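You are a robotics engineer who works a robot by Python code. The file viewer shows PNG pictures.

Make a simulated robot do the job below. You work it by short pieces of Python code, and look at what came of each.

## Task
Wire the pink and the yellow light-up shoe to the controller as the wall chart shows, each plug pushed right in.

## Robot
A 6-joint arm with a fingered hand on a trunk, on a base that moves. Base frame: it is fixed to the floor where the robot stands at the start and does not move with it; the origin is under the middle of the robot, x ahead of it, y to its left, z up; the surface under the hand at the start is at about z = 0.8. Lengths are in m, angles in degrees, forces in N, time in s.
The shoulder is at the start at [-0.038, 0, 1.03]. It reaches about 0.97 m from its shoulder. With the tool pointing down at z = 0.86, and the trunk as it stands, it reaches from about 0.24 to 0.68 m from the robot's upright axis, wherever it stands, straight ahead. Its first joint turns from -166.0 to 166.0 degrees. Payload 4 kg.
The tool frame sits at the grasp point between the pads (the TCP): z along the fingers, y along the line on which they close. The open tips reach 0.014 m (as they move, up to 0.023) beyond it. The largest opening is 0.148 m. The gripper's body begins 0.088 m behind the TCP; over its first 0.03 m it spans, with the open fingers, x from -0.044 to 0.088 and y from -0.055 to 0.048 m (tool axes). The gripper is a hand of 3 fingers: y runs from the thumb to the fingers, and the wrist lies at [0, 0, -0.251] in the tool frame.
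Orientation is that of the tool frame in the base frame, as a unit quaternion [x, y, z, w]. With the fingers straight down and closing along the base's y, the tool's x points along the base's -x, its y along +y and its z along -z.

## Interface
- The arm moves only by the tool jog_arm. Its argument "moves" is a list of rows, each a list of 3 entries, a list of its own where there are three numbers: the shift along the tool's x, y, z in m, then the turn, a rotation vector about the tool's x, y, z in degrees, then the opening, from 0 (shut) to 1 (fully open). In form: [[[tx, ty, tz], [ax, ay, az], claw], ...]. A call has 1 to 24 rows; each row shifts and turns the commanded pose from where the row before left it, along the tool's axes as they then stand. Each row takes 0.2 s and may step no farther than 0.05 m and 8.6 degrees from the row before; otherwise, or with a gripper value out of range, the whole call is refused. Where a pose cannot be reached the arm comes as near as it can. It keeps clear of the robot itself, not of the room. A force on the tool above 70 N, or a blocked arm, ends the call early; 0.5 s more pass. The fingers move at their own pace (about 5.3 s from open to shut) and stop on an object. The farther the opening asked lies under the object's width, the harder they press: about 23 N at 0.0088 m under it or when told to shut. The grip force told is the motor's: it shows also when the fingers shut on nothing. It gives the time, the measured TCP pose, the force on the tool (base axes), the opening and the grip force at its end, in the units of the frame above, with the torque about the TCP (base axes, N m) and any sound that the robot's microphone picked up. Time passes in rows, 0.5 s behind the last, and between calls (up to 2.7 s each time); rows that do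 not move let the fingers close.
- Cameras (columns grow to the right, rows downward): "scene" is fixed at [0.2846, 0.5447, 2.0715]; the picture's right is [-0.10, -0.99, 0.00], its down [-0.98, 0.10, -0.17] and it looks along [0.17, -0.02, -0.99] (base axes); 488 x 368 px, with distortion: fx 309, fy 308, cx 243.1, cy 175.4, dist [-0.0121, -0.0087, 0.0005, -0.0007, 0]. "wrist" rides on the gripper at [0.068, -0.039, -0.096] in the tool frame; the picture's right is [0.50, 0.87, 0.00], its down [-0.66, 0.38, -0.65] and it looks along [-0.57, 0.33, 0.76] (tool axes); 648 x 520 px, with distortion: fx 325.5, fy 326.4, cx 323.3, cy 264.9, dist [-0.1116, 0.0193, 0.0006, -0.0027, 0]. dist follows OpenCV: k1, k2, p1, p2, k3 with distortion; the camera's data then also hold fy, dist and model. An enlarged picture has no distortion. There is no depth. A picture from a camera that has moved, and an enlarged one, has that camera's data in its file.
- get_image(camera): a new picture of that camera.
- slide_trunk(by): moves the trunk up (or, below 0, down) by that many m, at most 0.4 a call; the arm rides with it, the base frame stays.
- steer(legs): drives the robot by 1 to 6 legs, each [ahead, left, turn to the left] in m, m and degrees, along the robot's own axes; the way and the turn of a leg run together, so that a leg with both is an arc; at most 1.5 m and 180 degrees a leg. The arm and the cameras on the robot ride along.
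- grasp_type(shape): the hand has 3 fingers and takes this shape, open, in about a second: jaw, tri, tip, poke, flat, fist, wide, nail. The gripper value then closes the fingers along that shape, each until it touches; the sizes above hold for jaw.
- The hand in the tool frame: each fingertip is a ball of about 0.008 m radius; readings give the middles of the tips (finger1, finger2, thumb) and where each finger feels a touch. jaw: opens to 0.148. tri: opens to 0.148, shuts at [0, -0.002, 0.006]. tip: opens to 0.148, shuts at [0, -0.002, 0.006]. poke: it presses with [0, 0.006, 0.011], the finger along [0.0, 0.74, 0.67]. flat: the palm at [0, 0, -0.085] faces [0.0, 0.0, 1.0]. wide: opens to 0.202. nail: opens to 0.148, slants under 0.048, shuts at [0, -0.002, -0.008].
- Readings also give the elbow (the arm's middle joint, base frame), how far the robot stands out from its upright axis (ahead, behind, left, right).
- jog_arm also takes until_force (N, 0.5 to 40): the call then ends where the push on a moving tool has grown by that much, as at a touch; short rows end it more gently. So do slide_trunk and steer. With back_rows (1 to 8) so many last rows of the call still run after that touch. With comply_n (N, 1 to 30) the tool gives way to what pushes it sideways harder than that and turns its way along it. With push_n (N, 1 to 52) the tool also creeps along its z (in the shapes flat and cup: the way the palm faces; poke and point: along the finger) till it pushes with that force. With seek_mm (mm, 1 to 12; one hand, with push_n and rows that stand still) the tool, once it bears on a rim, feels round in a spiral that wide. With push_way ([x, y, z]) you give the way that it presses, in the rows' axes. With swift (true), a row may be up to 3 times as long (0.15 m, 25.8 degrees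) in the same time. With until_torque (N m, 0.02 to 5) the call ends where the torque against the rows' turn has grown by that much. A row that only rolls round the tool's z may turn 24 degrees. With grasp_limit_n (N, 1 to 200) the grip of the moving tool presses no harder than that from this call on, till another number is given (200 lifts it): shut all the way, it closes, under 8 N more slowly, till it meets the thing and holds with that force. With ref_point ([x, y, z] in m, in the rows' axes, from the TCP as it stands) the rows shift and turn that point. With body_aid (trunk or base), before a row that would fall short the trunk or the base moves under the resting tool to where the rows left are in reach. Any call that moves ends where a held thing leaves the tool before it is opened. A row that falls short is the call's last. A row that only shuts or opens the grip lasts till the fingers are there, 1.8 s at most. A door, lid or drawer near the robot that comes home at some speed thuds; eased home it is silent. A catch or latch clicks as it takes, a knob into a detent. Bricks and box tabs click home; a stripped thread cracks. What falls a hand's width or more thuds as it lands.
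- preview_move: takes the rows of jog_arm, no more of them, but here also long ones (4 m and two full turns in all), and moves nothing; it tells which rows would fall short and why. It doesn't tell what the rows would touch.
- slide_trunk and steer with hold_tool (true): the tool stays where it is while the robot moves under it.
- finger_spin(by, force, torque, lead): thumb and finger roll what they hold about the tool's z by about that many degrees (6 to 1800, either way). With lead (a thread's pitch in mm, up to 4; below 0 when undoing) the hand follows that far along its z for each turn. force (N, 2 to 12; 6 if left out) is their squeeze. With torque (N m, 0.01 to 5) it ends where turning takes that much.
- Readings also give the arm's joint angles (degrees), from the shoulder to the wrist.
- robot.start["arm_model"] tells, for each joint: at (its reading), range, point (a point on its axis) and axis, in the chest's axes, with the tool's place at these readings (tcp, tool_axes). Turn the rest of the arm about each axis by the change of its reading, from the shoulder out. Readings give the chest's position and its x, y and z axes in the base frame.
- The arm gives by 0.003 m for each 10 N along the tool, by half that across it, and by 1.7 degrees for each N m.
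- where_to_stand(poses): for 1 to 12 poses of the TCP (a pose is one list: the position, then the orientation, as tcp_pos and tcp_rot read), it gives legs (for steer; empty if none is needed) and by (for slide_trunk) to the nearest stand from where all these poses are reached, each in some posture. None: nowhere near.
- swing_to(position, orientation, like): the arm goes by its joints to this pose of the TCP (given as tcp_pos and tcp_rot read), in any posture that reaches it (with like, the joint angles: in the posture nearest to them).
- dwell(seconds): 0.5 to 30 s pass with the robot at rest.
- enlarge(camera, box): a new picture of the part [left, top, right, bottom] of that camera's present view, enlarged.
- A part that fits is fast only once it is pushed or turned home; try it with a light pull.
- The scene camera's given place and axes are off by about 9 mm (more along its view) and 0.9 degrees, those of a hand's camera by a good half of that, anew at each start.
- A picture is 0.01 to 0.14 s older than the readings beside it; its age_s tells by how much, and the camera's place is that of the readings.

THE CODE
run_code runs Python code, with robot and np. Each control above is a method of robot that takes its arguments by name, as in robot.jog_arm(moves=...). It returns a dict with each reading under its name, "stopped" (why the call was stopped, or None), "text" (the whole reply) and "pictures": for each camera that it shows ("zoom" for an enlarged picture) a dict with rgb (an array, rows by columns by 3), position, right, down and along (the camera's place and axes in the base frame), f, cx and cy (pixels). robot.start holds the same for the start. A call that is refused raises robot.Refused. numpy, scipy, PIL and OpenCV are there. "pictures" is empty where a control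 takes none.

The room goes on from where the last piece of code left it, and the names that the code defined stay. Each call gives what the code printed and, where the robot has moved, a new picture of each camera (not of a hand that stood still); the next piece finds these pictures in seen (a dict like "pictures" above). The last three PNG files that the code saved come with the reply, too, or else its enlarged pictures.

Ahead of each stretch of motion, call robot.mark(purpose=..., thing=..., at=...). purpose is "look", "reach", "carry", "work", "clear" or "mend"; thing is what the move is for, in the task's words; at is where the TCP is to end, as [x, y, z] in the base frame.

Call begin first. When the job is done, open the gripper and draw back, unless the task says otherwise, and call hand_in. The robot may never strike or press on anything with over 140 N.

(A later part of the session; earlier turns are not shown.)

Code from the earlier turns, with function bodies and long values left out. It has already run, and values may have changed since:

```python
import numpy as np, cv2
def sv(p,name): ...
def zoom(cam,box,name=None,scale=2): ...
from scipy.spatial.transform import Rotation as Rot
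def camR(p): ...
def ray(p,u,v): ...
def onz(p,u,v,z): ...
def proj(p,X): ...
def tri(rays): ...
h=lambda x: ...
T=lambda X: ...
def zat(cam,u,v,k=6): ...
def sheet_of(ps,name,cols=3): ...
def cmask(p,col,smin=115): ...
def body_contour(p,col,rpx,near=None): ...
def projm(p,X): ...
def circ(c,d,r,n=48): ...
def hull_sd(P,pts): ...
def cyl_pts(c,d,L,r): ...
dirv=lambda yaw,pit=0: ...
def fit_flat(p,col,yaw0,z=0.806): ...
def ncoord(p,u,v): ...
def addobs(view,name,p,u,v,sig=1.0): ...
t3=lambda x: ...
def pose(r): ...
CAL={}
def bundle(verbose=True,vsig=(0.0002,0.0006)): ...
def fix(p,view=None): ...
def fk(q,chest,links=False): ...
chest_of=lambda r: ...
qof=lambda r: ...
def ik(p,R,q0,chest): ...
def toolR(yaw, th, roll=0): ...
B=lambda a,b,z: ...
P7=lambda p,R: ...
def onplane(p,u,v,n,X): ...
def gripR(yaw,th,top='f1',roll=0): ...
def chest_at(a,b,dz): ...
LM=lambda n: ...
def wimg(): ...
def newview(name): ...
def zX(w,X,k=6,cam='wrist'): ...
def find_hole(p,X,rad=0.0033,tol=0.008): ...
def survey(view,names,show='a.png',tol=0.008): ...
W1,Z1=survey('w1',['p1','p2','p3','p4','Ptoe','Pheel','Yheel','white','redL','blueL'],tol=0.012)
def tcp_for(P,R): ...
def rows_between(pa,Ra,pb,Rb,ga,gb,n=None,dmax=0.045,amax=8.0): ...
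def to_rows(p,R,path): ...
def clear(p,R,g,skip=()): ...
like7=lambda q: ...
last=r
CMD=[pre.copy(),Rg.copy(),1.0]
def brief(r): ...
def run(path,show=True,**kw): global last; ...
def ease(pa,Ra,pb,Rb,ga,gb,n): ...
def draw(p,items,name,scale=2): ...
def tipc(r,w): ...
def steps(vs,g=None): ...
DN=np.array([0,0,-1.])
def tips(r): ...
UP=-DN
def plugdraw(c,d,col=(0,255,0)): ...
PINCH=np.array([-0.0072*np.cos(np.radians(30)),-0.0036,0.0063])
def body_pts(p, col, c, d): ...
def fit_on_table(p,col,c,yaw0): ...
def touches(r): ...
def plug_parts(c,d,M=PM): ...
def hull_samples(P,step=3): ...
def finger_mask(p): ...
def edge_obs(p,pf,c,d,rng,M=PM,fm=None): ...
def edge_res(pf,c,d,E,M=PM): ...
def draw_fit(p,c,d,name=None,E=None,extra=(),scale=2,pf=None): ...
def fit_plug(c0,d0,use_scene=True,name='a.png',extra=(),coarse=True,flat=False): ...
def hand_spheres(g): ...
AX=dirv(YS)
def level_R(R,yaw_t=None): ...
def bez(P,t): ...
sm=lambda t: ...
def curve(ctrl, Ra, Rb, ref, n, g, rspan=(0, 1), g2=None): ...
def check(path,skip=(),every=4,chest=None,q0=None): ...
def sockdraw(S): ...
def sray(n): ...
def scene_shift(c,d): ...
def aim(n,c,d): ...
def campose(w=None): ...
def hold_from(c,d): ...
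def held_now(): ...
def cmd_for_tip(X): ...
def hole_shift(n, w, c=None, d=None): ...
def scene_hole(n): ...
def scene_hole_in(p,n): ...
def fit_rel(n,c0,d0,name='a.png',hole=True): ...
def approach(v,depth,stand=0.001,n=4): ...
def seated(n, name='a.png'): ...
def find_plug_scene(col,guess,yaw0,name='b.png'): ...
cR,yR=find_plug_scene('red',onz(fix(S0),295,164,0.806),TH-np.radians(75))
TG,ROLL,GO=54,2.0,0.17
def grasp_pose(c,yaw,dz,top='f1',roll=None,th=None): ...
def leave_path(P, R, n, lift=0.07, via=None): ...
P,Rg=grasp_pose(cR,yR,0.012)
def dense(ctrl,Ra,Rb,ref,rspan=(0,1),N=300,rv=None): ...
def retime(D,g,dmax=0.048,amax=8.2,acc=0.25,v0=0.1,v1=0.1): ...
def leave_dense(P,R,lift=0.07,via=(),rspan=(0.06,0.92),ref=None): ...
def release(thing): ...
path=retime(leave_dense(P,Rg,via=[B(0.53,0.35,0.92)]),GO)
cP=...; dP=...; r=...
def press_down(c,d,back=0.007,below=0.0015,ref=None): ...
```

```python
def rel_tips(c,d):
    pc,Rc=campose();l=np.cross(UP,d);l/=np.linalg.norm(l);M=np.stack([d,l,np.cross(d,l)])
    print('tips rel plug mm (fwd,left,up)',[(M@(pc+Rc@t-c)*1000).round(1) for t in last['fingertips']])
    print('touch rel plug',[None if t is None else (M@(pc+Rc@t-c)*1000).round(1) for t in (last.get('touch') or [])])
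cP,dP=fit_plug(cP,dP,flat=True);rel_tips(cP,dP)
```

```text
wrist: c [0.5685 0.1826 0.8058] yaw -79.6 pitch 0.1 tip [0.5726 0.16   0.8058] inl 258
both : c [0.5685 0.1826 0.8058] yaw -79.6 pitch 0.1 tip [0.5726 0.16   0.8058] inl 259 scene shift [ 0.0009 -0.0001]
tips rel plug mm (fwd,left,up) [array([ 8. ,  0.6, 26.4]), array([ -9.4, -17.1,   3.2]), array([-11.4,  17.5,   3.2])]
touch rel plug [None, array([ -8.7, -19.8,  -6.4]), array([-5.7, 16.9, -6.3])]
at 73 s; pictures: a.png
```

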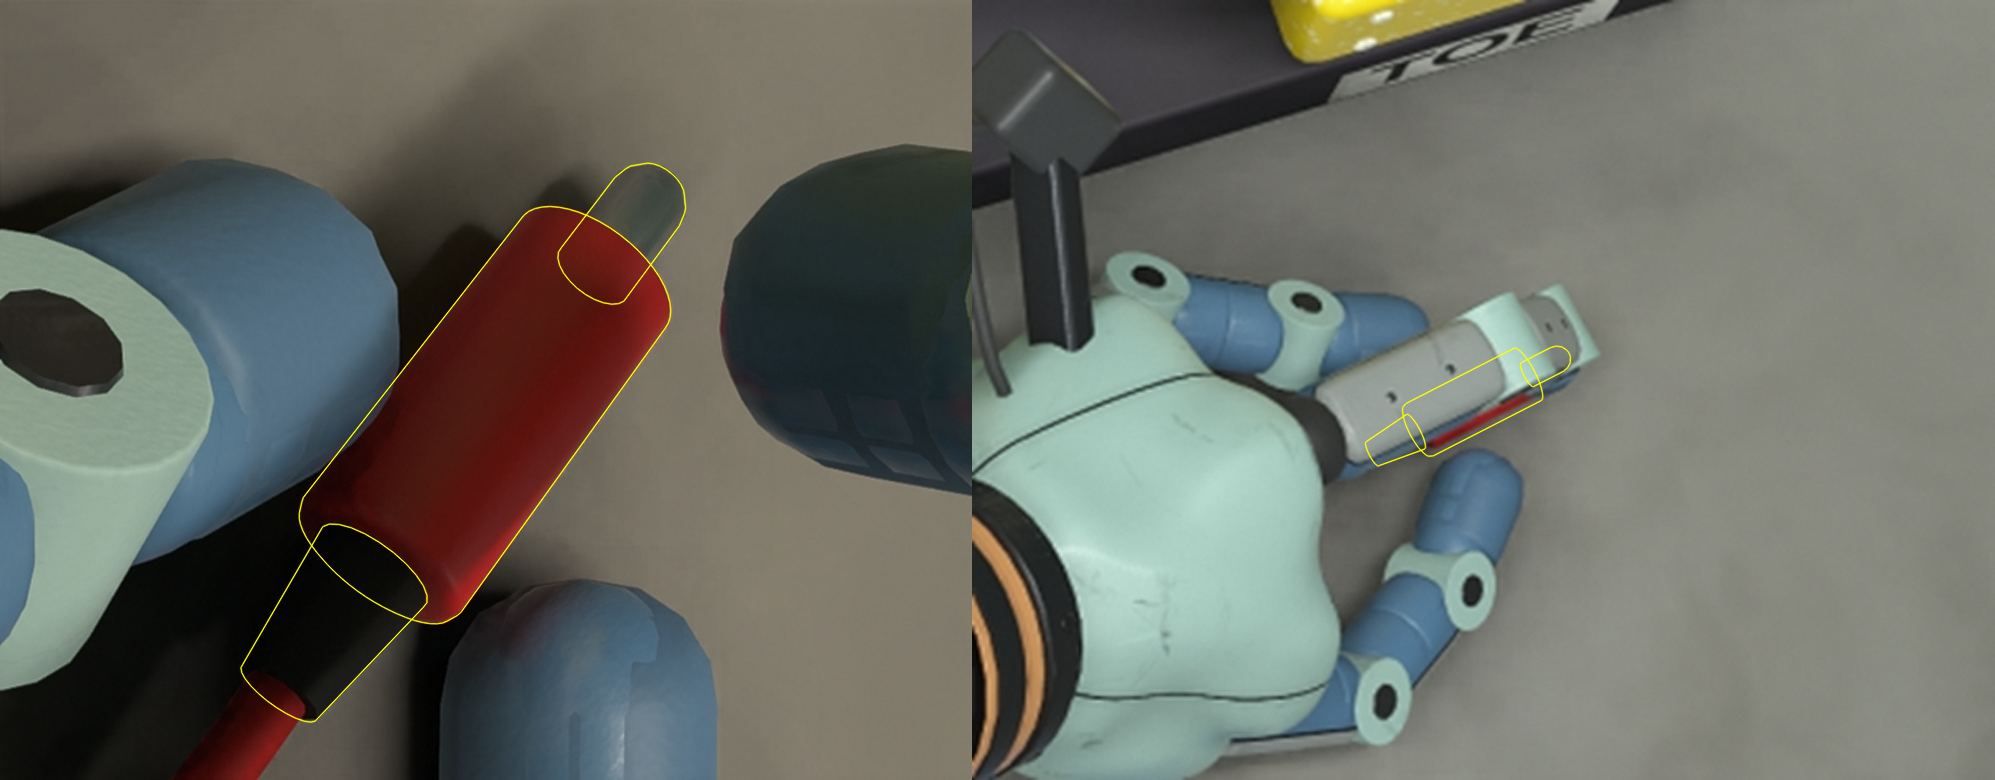

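```python
r=run(steps([dP*0.0015+DN*0.0003,DN*0,DN*0,DN*0,DN*0],g=0.0),grasp_limit_n=7);print(tips(r),touches(r))
cP,dP=fit_plug(cP,dP);rel_tips(cP,dP)
```

```text
clock: 74.7
tcp_pos: [0.5243, 0.2875, 0.8171]
tcp_rot: [0.835, -0.307, 0.309, 0.337]
force: [1.1, 1.5, 4.9]
mean force: [0.35, 1.15, 5.65]
wrist_torque: [-0.05, -0.02, 0.02]
grip_width: 0.0082
finger_force: 7.2
fingertips: [[0.0047, 0.0031, 0.0055], [-0.0092, 0.0085, 0.0048], [0.0002, -0.0126, 0.0046]]
touch: [[0.0021, 0.0017, 0.0109], [-0.0081, 0.0019, 0.006], [-0.0034, -0.008, 0.0066]]
joint angles: [13.1, 42.4, 0.0, 92.9, 94.4, -45.3, 18.7]
joints allow a turn about the tool's z of: [150.0, -190.0]
stopped: None | T [0.5673 0.1891 0.8171] err mm [ 1.8 -0.3  2.2] deg [-0.28 -0.32  0.04] F [1.4 1.3 4.9]
[[0.5683 0.1814 0.8185]
 [0.556  0.1853 0.8108]
 [0.5784 0.191  0.8099]] [array([0.5689, 0.1788, 0.8129]), array([0.5622, 0.1868, 0.8085]), array([0.573 , 0.1888, 0.8078])]
wrist: c [0.5698 0.18   0.8067] yaw -78.2 pitch -0.3 tip [0.5745 0.1575 0.8066] inl 120
both : c [0.5698 0.18   0.8067] yaw -78.2 pitch -0.2 tip [0.5745 0.1575 0.8066] inl 119 scene shift [0.0001 0.0002]
tips rel plug mm (fwd,left,up) [array([-1.1, -0.2, 12. ]), array([ -7.3, -11.4,   4.3]), array([-8.3, 11.7,  3.3])]
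touch rel plug [array([ 1.6, -0.1,  6.4]), array([-7.5, -5. ,  2. ]), array([-7.3,  6. ,  1.3])]
at 75 s; pictures: scene, wrist, a.png
```

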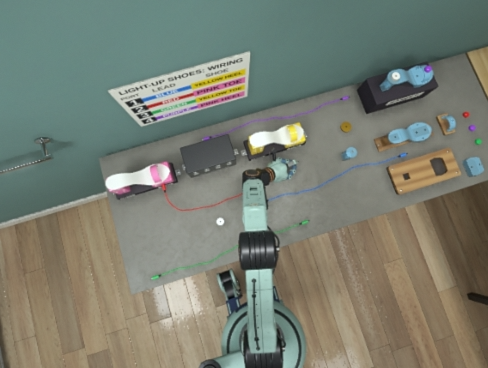

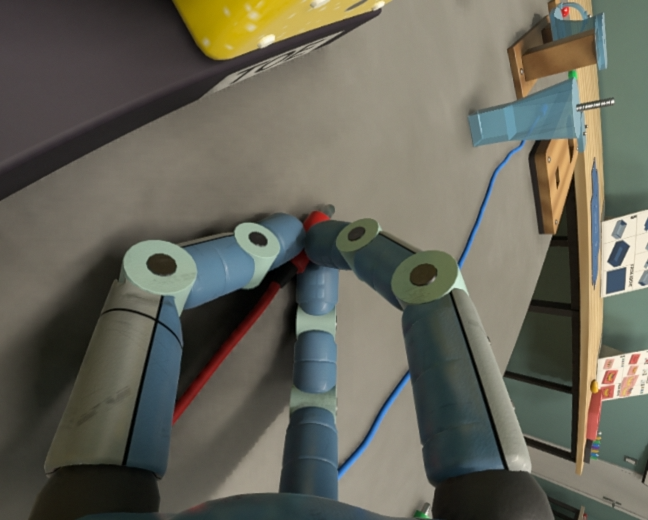

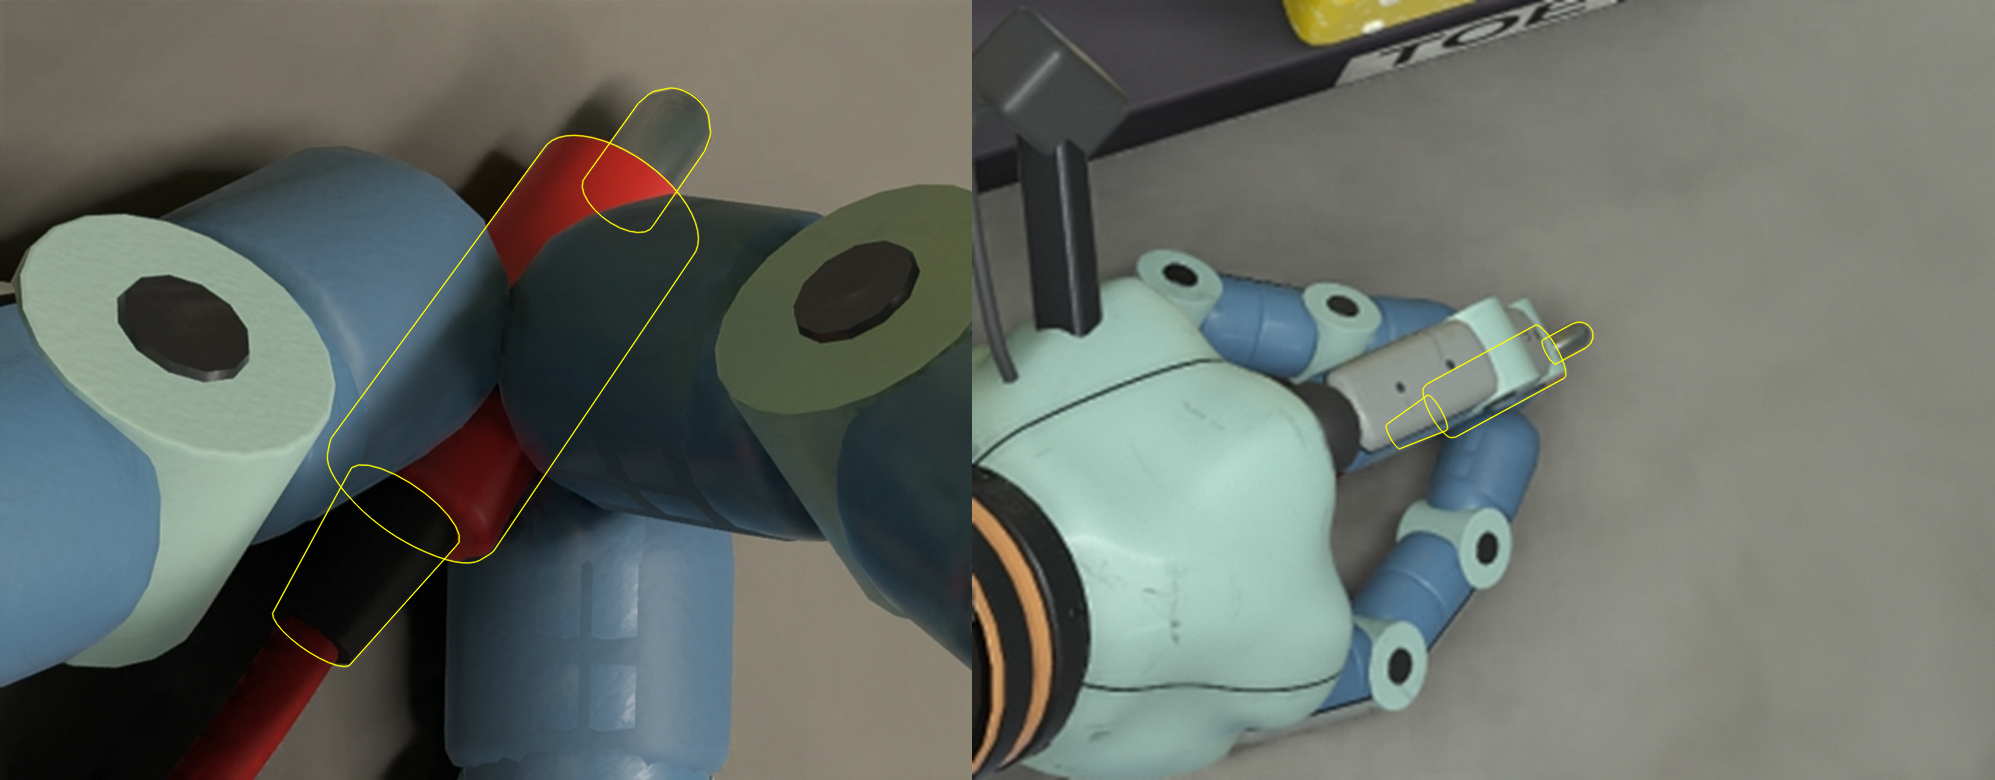

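```python
r=run(steps([DN*0.001,DN*0.0005,DN*0,DN*0]),grasp_limit_n=18);rel_tips(cP,dP)
cP,dP=fit_plug(cP,dP);rel_tips(cP,dP)
```

```text
clock: 75.6
tcp_pos: [0.5241, 0.2863, 0.8184]
tcp_rot: [0.835, -0.307, 0.308, 0.337]
force: [0.2, -1.2, 9.5]
mean force: [0.69, -0.95, 9.5]
wrist_torque: [-0.15, -0.03, -0.04]
grip_width: 0.0089
finger_force: 17.8
fingertips: [[0.004, 0.0016, 0.0029], [-0.0077, 0.0079, 0.0043], [-0.0002, -0.01, 0.0041]]
touch: [[0.0016, 0.001, 0.0098], [-0.0057, 0.0036, 0.0084], [-0.0027, -0.0065, 0.0052]]
joint angles: [13.1, 42.4, 0.0, 92.8, 94.7, -45.3, 18.5]
joints allow a turn about the tool's z of: [150.0, -190.0]
stopped: None | T [0.5668 0.188  0.8184] err mm [ 1.4 -1.4  5. ] deg [-0.24 -0.22 -0.  ] F [-0.  -1.2  9.5]
tips rel plug mm (fwd,left,up) [array([-4.5,  1. , 12.9]), array([ -7.7, -10. ,   6. ]), array([-8.8,  9.4,  4.9])]
touch rel plug [array([-0.3,  0.5,  7. ]), array([-4.5, -5.2,  3.5]), array([-8.2,  5.1,  3.7])]
wrist: c [0.5698 0.1808 0.8069] yaw -75.6 pitch -0.1 tip [0.5755 0.1585 0.8068] inl 129
both : c [0.5698 0.1808 0.8069] yaw -75.7 pitch -0.3 tip [0.5755 0.1585 0.8068] inl 130 scene shift [-0.0002 -0.    ]
tips rel plug mm (fwd,left,up) [array([-3.7,  1. , 12.8]), array([-7.3, -9.8,  5.8]), array([-7.6,  9.6,  4.7])]
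touch rel plug [array([0.5, 0.3, 6.8]), array([-3.9, -5.2,  3.3]), array([-7.2,  5.3,  3.5])]
at 76 s; pictures: scene, wrist, a.png
```

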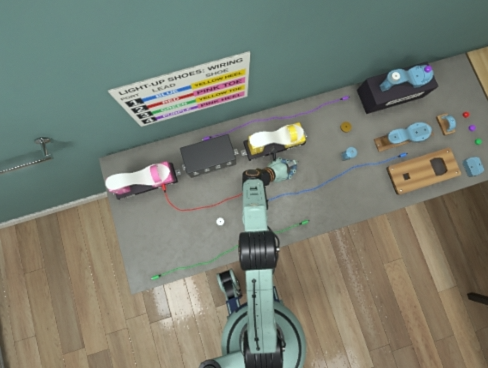

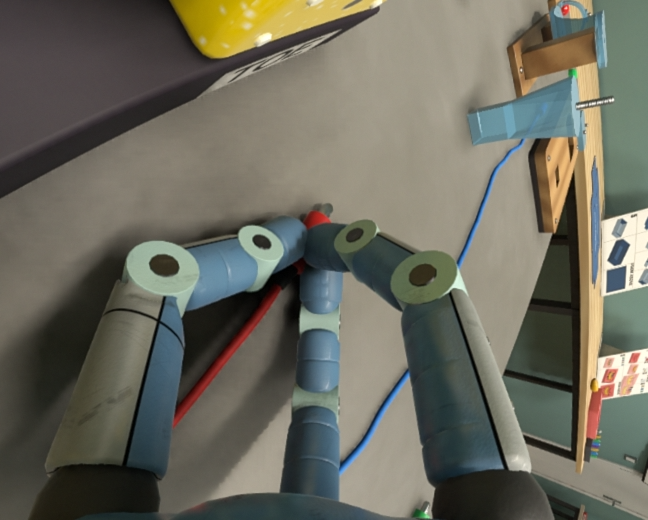

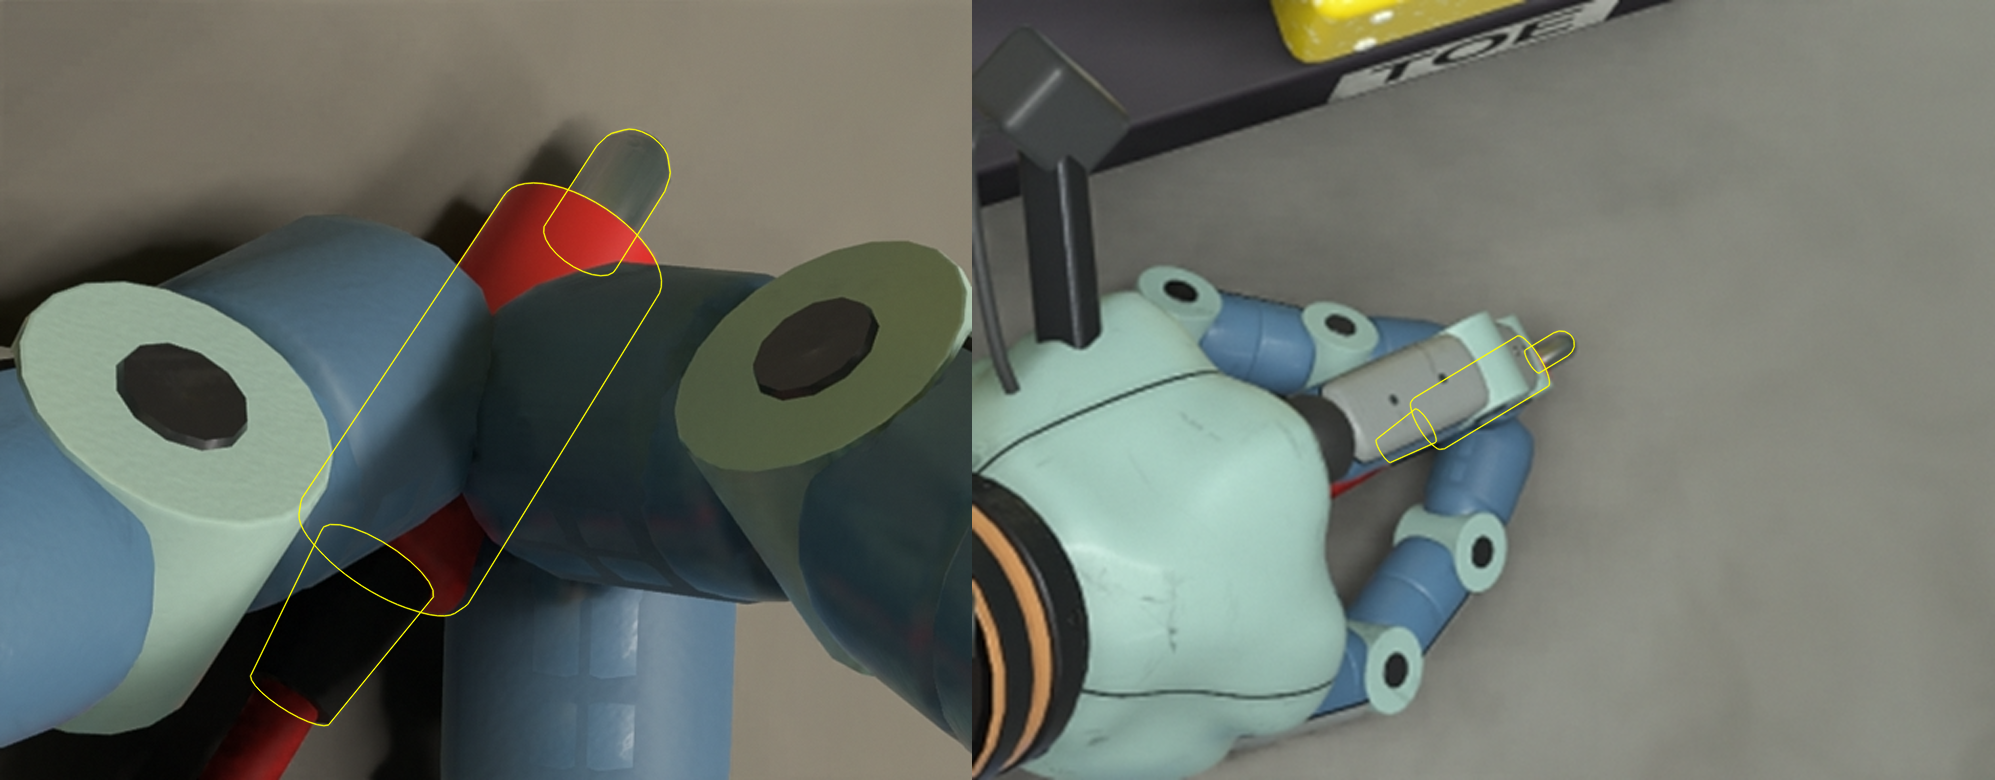

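```python
TG=58
robot.mark(purpose='mend',thing='red lead plug, gripped lower',at=[float(x) for x in CMD[0]])
yawP=np.arctan2(dP[1],dP[0]);Rg=gripR(yawP-np.radians(1),TG,roll=ROLL)
P0=CMD[0]+CMD[1]@PINCH;print(T(P0))
rv=Rot.from_matrix(CMD[1].T@Rg).as_rotvec();path=[]
for dz,f in [(0.004,0.1),(0.007,0.5),(0.007,1),(0.005,1),(0.003,1),(0.001,1),(-0.001,1),(-0.002,1),(-0.002,1),(-0.002,1)]:
    R=CMD[1]@Rot.from_rotvec(rv*f).as_matrix();path.append((P0+UP*dz+dP*0.001*f-R@PINCH,R,0.15))
print(clear(*path[-1],skip=['table']))
r=run(path);cP,dP=fit_plug(cP,dP,flat=True);rel_tips(cP,dP)
```

```text
[0.566  0.1886 0.8039]
(0.0116, 'cam', 'Yarch')
clock: 78.1
tcp_pos: [0.5257, 0.2884, 0.8183]
tcp_rot: [0.827, -0.28, 0.336, 0.353]
force: [0.2, 0.7, 17.4]
mean force: [0.54, 0.82, 17.96]
wrist_torque: [0.06, 0.1, 0.13]
grip_width: 0.0216
finger_force: 0.1
fingertips: [[0.0159, 0.0085, 0.006], [-0.0141, 0.0111, 0.0055], [0.0004, -0.017, 0.0045]]
touch: [-, [-0.0349, 0.0167, -0.0037], [-0.0052, -0.0182, 0.0146]]
joint angles: [12.6, 42.9, 0.0, 95.2, 86.3, -47.2, 24.8]
joints allow a turn about the tool's z of: [140.0, -190.0]
stopped: None | T [0.5688 0.1898 0.8183] err mm [3.3 0.7 7. ] deg [-0.31 -0.08  0.04] F [ 0.3  0.7 17.4]
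wrist: c [0.5698 0.1815 0.8064] yaw -74.2 pitch -0.3 tip [0.5761 0.1594 0.8062] inl 235
both : c [0.5698 0.1815 0.8064] yaw -74.3 pitch -0.4 tip [0.5761 0.1594 0.8063] inl 239 scene shift [0.0006 0.0003]
tips rel plug mm (fwd,left,up) [array([ 6.1, -0.4, 24. ]), array([ -7.7, -16.4,   2.5]), array([-8.1, 15.3,  2.9])]
touch rel plug [None, array([-24.1, -30.7,  -6.2]), array([-2.3, 13.6, -7.1])]
at 78 s; pictures: scene, wrist, a.png
```

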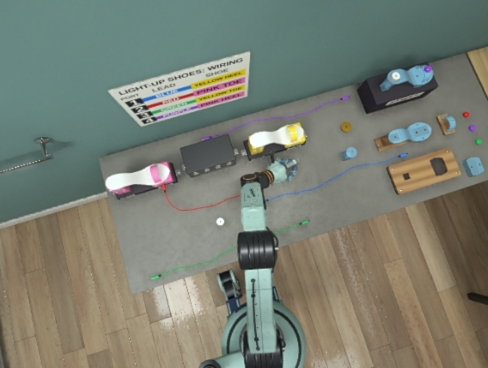

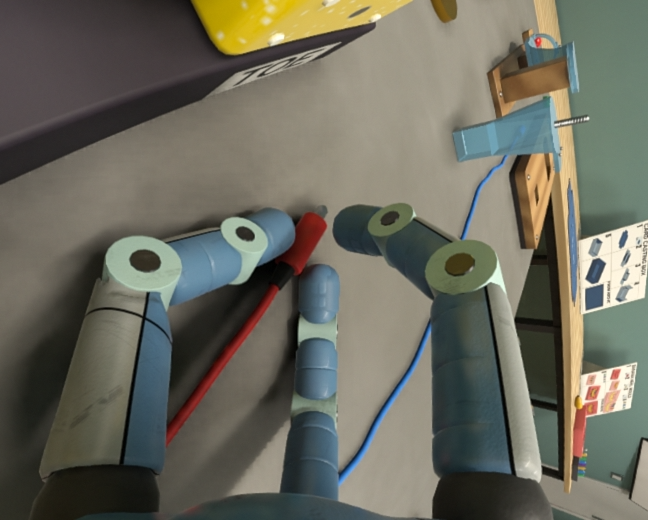

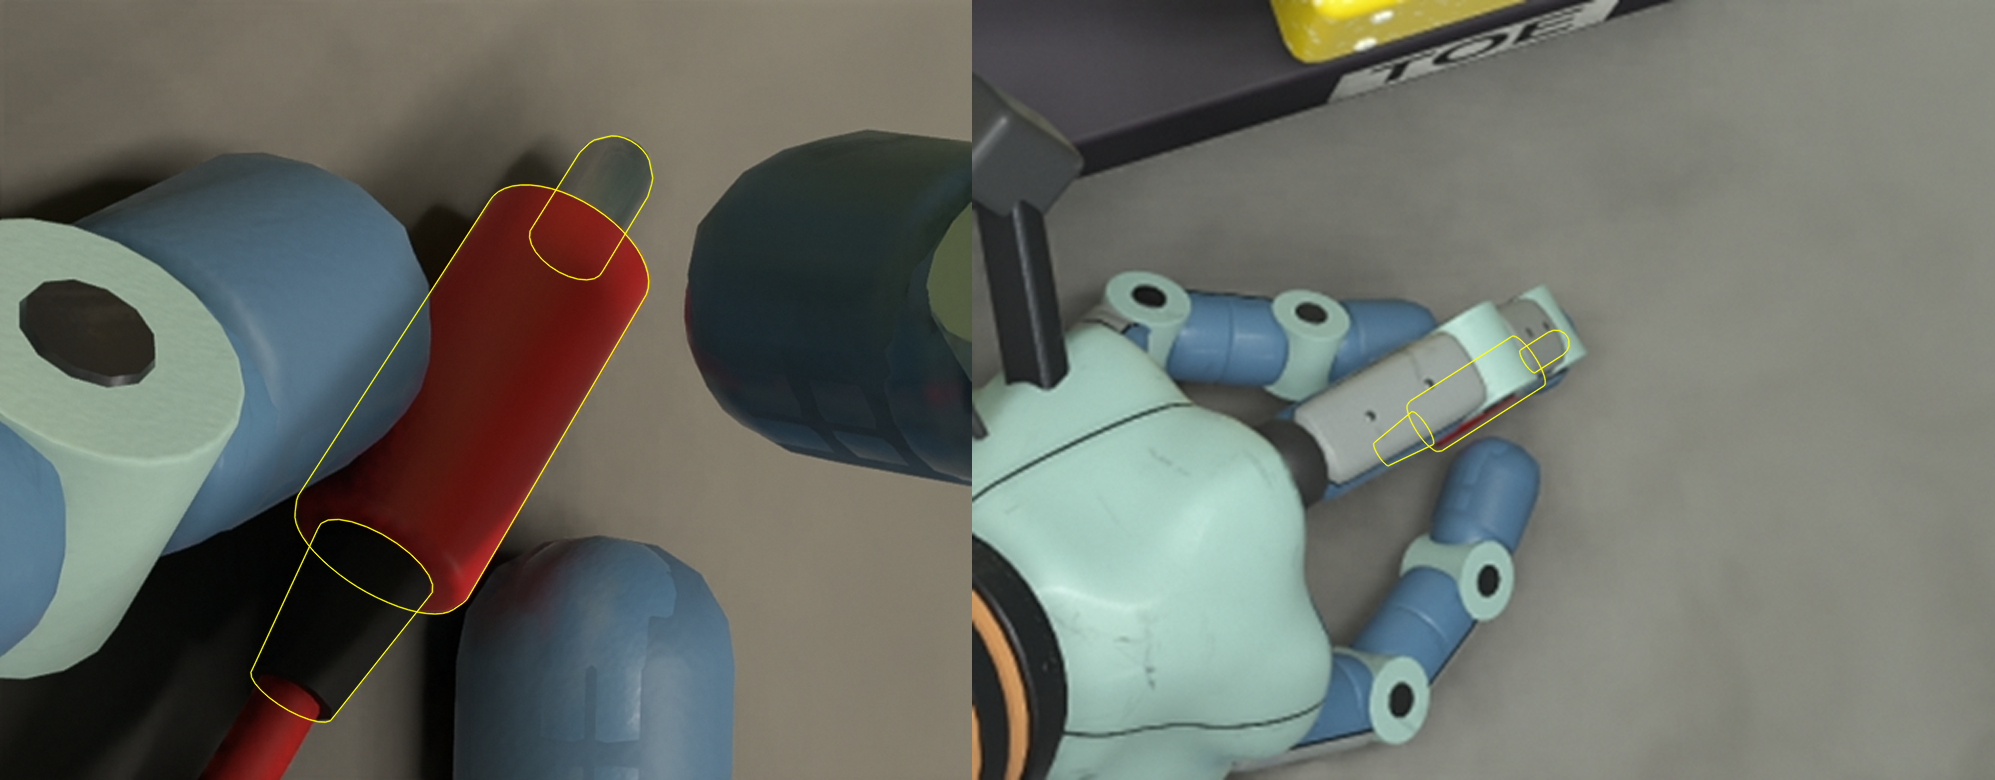

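```python
r=run(steps([DN*0]*3,g=0.0),grasp_limit_n=5)
cP,dP=fit_plug(cP,dP);rel_tips(cP,dP)
```

```text
clock: 79.6
tcp_pos: [0.5254, 0.2887, 0.8146]
tcp_rot: [0.827, -0.281, 0.336, 0.353]
force: [2.2, 1.5, 10.7]
mean force: [1.21, 1.51, 13.54]
wrist_torque: [-0.01, -0.06, -0.02]
grip_width: 0.01
finger_force: 4.9
fingertips: [[0.0061, 0.0029, 0.0047], [-0.0094, 0.0091, 0.0049], [0.0, -0.0109, 0.0039]]
touch: [[0.001, 0.0011, 0.0074], [-0.0077, 0.0037, 0.0054], [-0.004, -0.0102, 0.0099]]
joint angles: [12.5, 43.1, 0.0, 95.2, 86.2, -47.2, 25.2]
joints allow a turn about the tool's z of: [140.0, -190.0]
stopped: None | T [0.5686 0.1901 0.8146] err mm [3.  1.  3.3] deg [-0.27 -0.12 -0.06] F [ 2.4  1.1 10.7]
wrist: c [0.5708 0.1803 0.8062] yaw -72.7 pitch -0.2 tip [0.5777 0.1583 0.8062] inl 120
both : c [0.5709 0.1803 0.8063] yaw -72.7 pitch -0.2 tip [0.5777 0.1584 0.8062] inl 118 scene shift [-0.0002  0.0005]
tips rel plug mm (fwd,left,up) [array([-1.2,  1.5, 12.4]), array([ -7.2, -10.9,   3. ]), array([-7.6, 11.2,  2.8])]
touch rel plug [array([-1.7,  0.7,  6.4]), array([-7.1, -5.3,  1.9]), array([-4.2,  8.6, -3.1])]
at 80 s; pictures: scene, wrist, a.png
```

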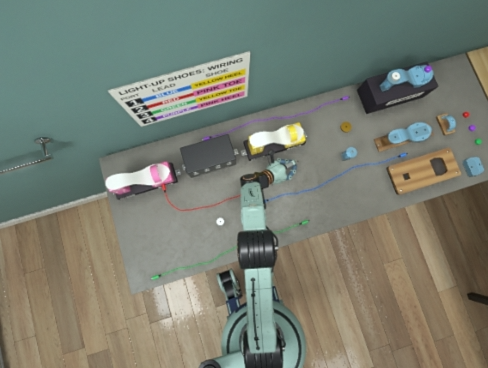

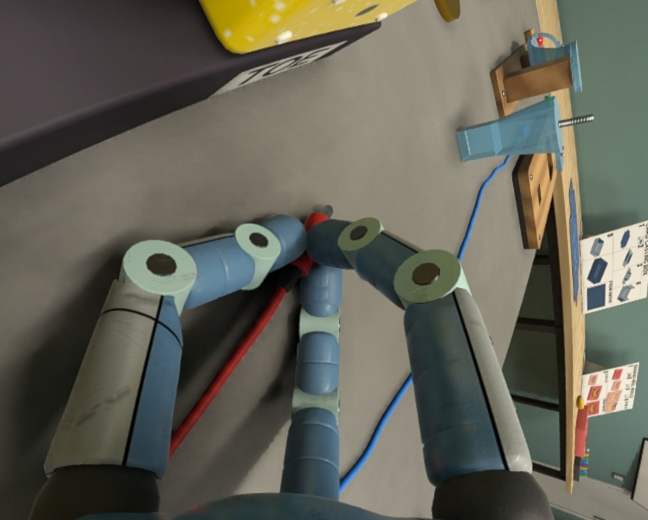

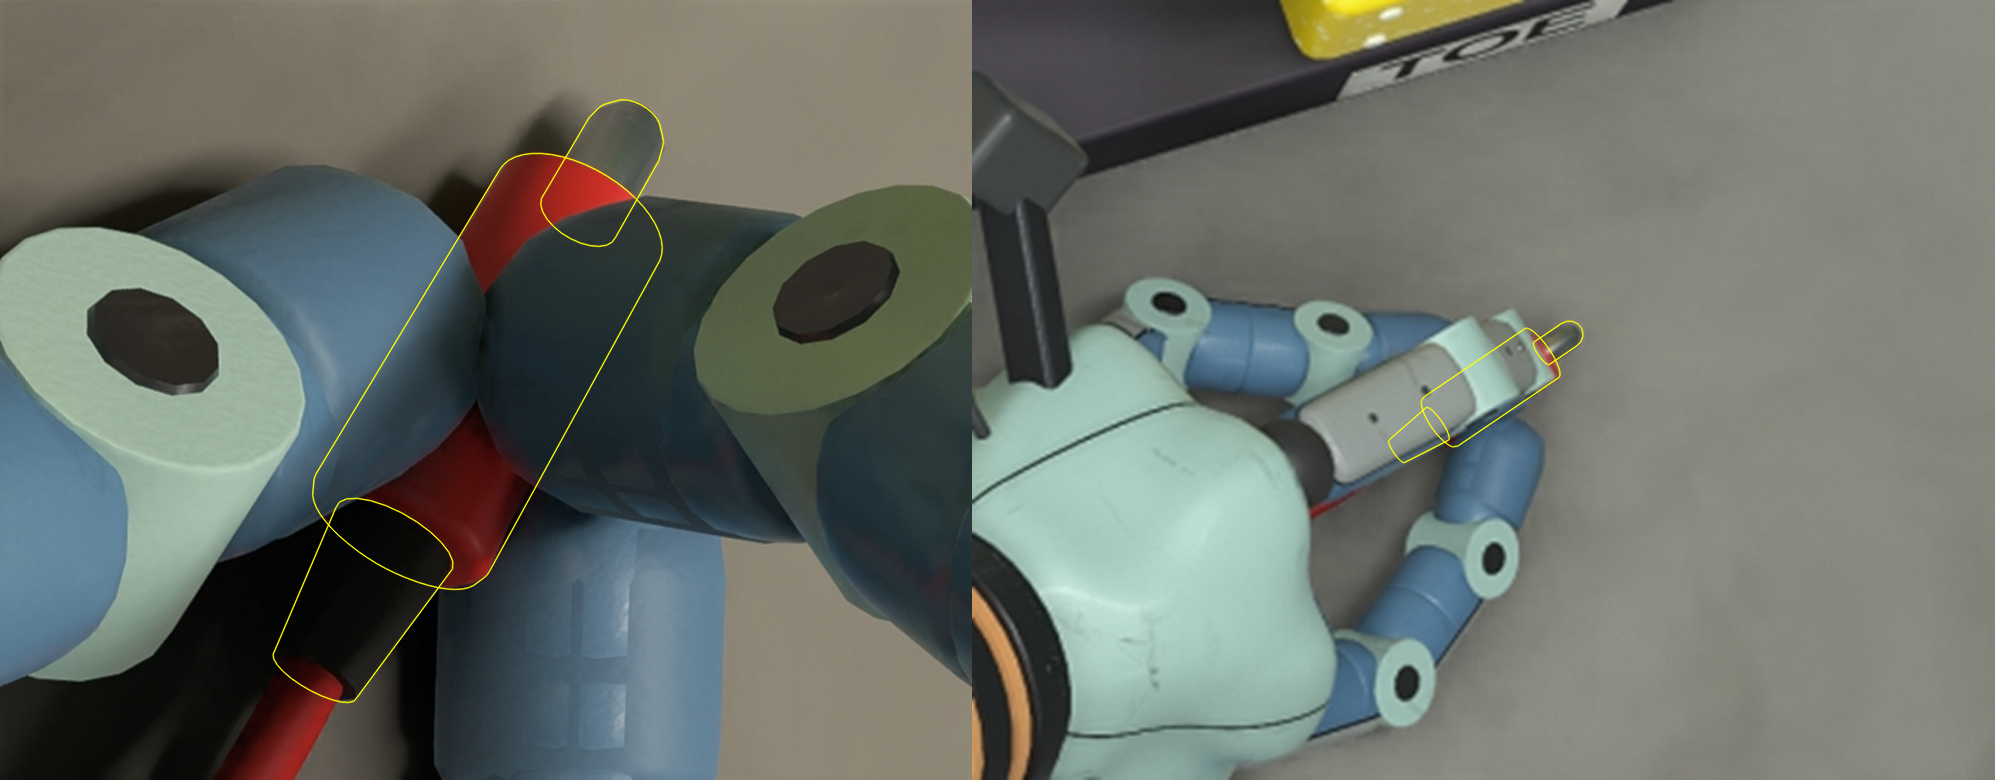

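```python
hold_from(cP,dP)
robot.mark(purpose='carry',thing='red lead plug to port 2',at=[float(x) for x in LM('p2')+B(-0.02,0,0.01)])
r=run(steps([UP*0.003,UP*0.004,UP*0.005,UP*0.006,UP*0.006]),grasp_limit_n=8)
cP,dP=fit_plug(*held_now());rel_tips(cP,dP)
```

```text
clock: 81.1
tcp_pos: [0.5238, 0.2885, 0.834]
tcp_rot: [0.827, -0.282, 0.334, 0.353]
force: [0.4, 0.1, 1.0]
wrist_torque: [0.02, 0.04, -0.02]
grip_width: 0.0092
finger_force: 5.6
fingertips: [[0.0047, 0.0015, 0.0041], [-0.0101, 0.0075, 0.005], [-0.0001, -0.0115, 0.0052]]
touch: [[0.0003, -0.0013, 0.0069], [-0.0079, 0.0029, 0.0056], [-0.0031, -0.0071, 0.0063]]
joint angles: [12.7, 40.6, 0.0, 96.0, 88.0, -46.9, 22.5]
joints allow a turn about the tool's z of: [150.0, -190.0]
stopped: None | T [0.5669 0.1902 0.834 ] err mm [ 1.4  1.1 -1.3] deg [-0.17  0.03 -0.23] F [0.4 0.  1. ]
wrist: c [0.5701 0.1808 0.8254] yaw -75.2 pitch -3.3 tip [0.5759 0.1586 0.824 ] inl 131
both : c [0.5701 0.1808 0.8254] yaw -75.3 pitch -3.5 tip [0.5759 0.1586 0.824 ] inl 135 scene shift [0.     0.0006]
tips rel plug mm (fwd,left,up) [array([-2.8,  1.2, 12.1]), array([ -7. , -10.9,   2.6]), array([-6.7, 10.5,  2.5])]
touch rel plug [array([-2.8,  1.7,  6.2]), array([-6.5, -5.8,  2.1]), array([-6. ,  5.2,  1.4])]
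at 81 s; pictures: scene, wrist, a.png
```

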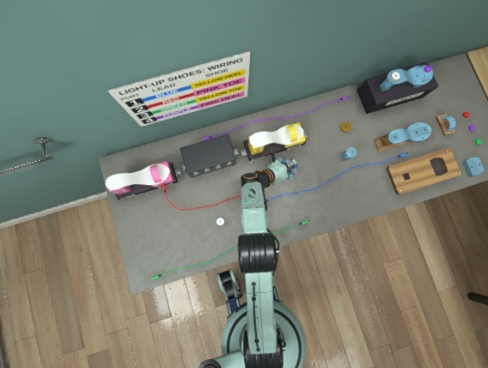

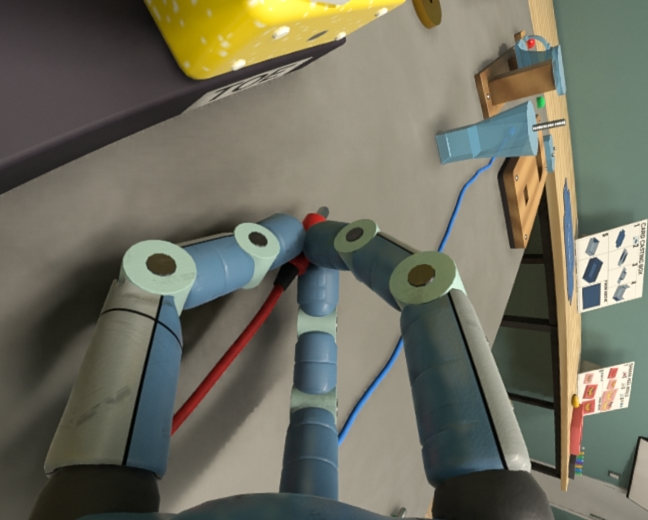

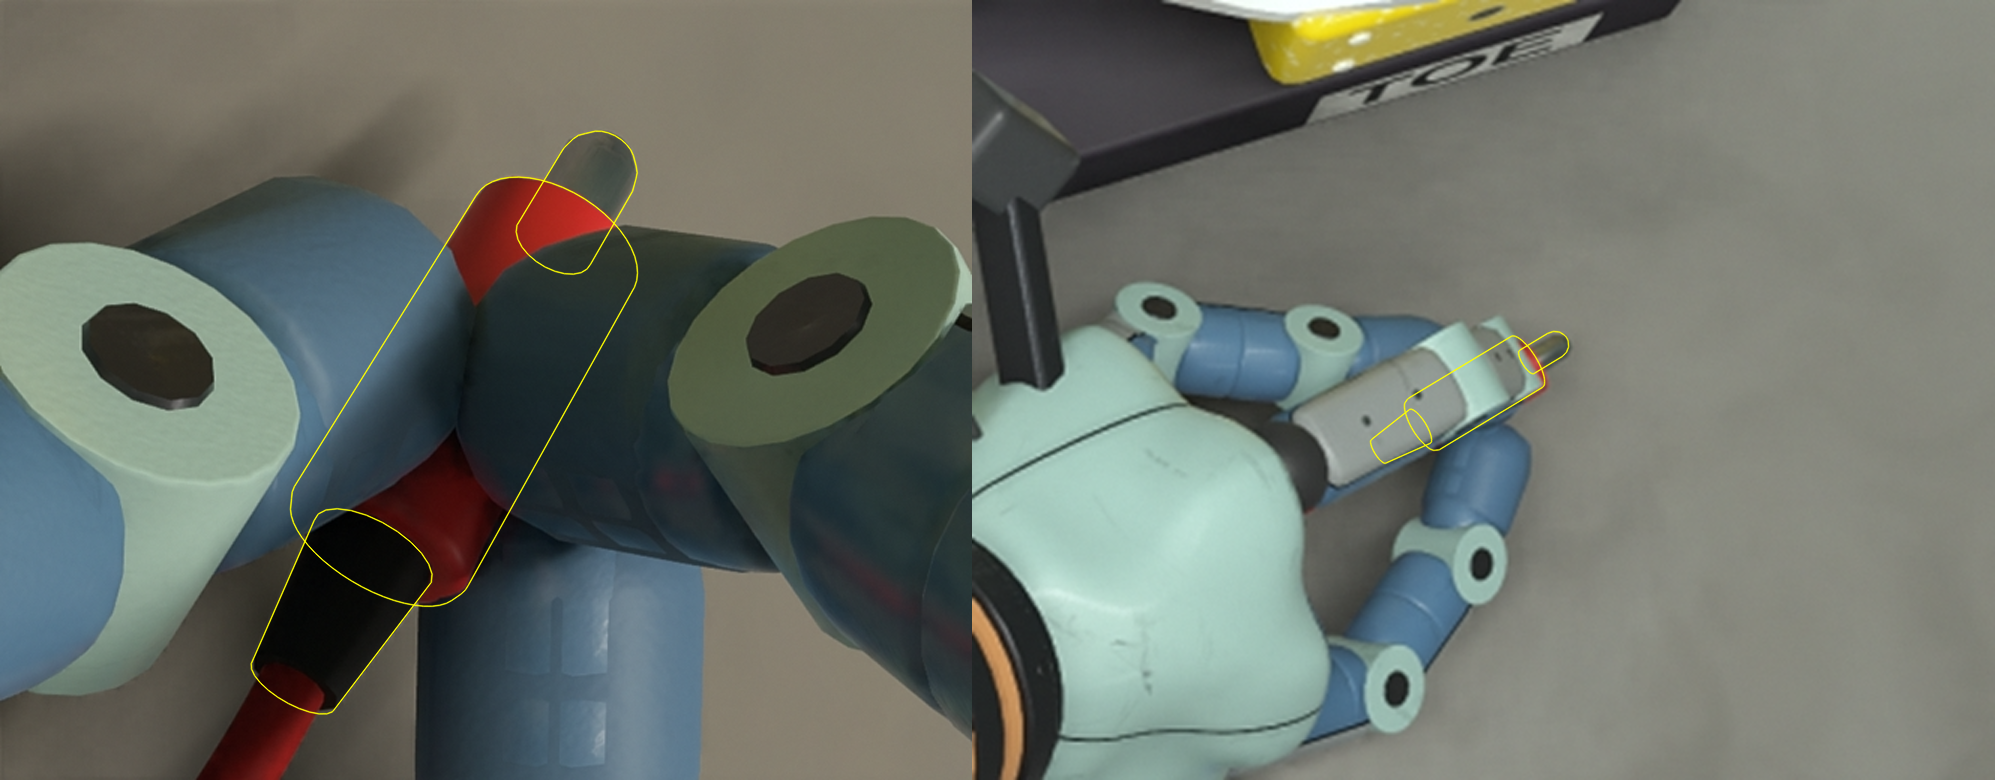

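```python
import time
k=1944/1858
pf=fix(Z1['p1'],'w1');Sf=LM('p1')
for u,v in [(384,440),(200,376),(10,308),(467,180),(300,108)]: print(T(onplane(pf,u*k,v*k,AX,Sf)))
pf=fix(Z1['p4'],'w1')
for u,v in [(215,912),(430,988),(305,616)]: print(T(onplane(pf,u*k,v*k-520,AX,LM('p4'))))
zc=zoom('scene',[170,125,250,185],'a.png')
for z in (0.9,0.905):print([T(onz(fix(zc),h(u),h(v),z))[:2] for u,v in [(212,600),(806,422),(713,115),(122,288)]])
def cable_pts(col,p=None):
    p=p or zoom('scene',[110,95,400,315]);m=cmask(p,col,100);yy,xx=np.nonzero(m);pf=fix(p)
    return np.array([T(onz(pf,u,v,0.802)) for u,v in zip(xx,yy)])
zz=zoom('scene',[140,140,300,260],'b.png')
try:
    import numba;print('numba')
except Exception as e:print(e)
```

```text
[0.6352 0.6129 0.905 ]
[0.6353 0.5686 0.9052]
[0.6355 0.5256 0.905 ]
[0.6352 0.6141 0.805 ]
[0.6353 0.5655 0.8034]
[0.6361 0.4494 0.9127]
[0.6359 0.4965 0.913 ]
[0.6362 0.4181 0.8039]
[array([0.6374, 0.6136]), array([0.6388, 0.4163]), array([0.7455, 0.416 ]), array([0.7443, 0.6146])]
[array([0.6363, 0.613 ]), array([0.6377, 0.4166]), array([0.744 , 0.4163]), array([0.7427, 0.6141])]
No module named 'numba'
at 81 s; pictures: a.png, b.png
```

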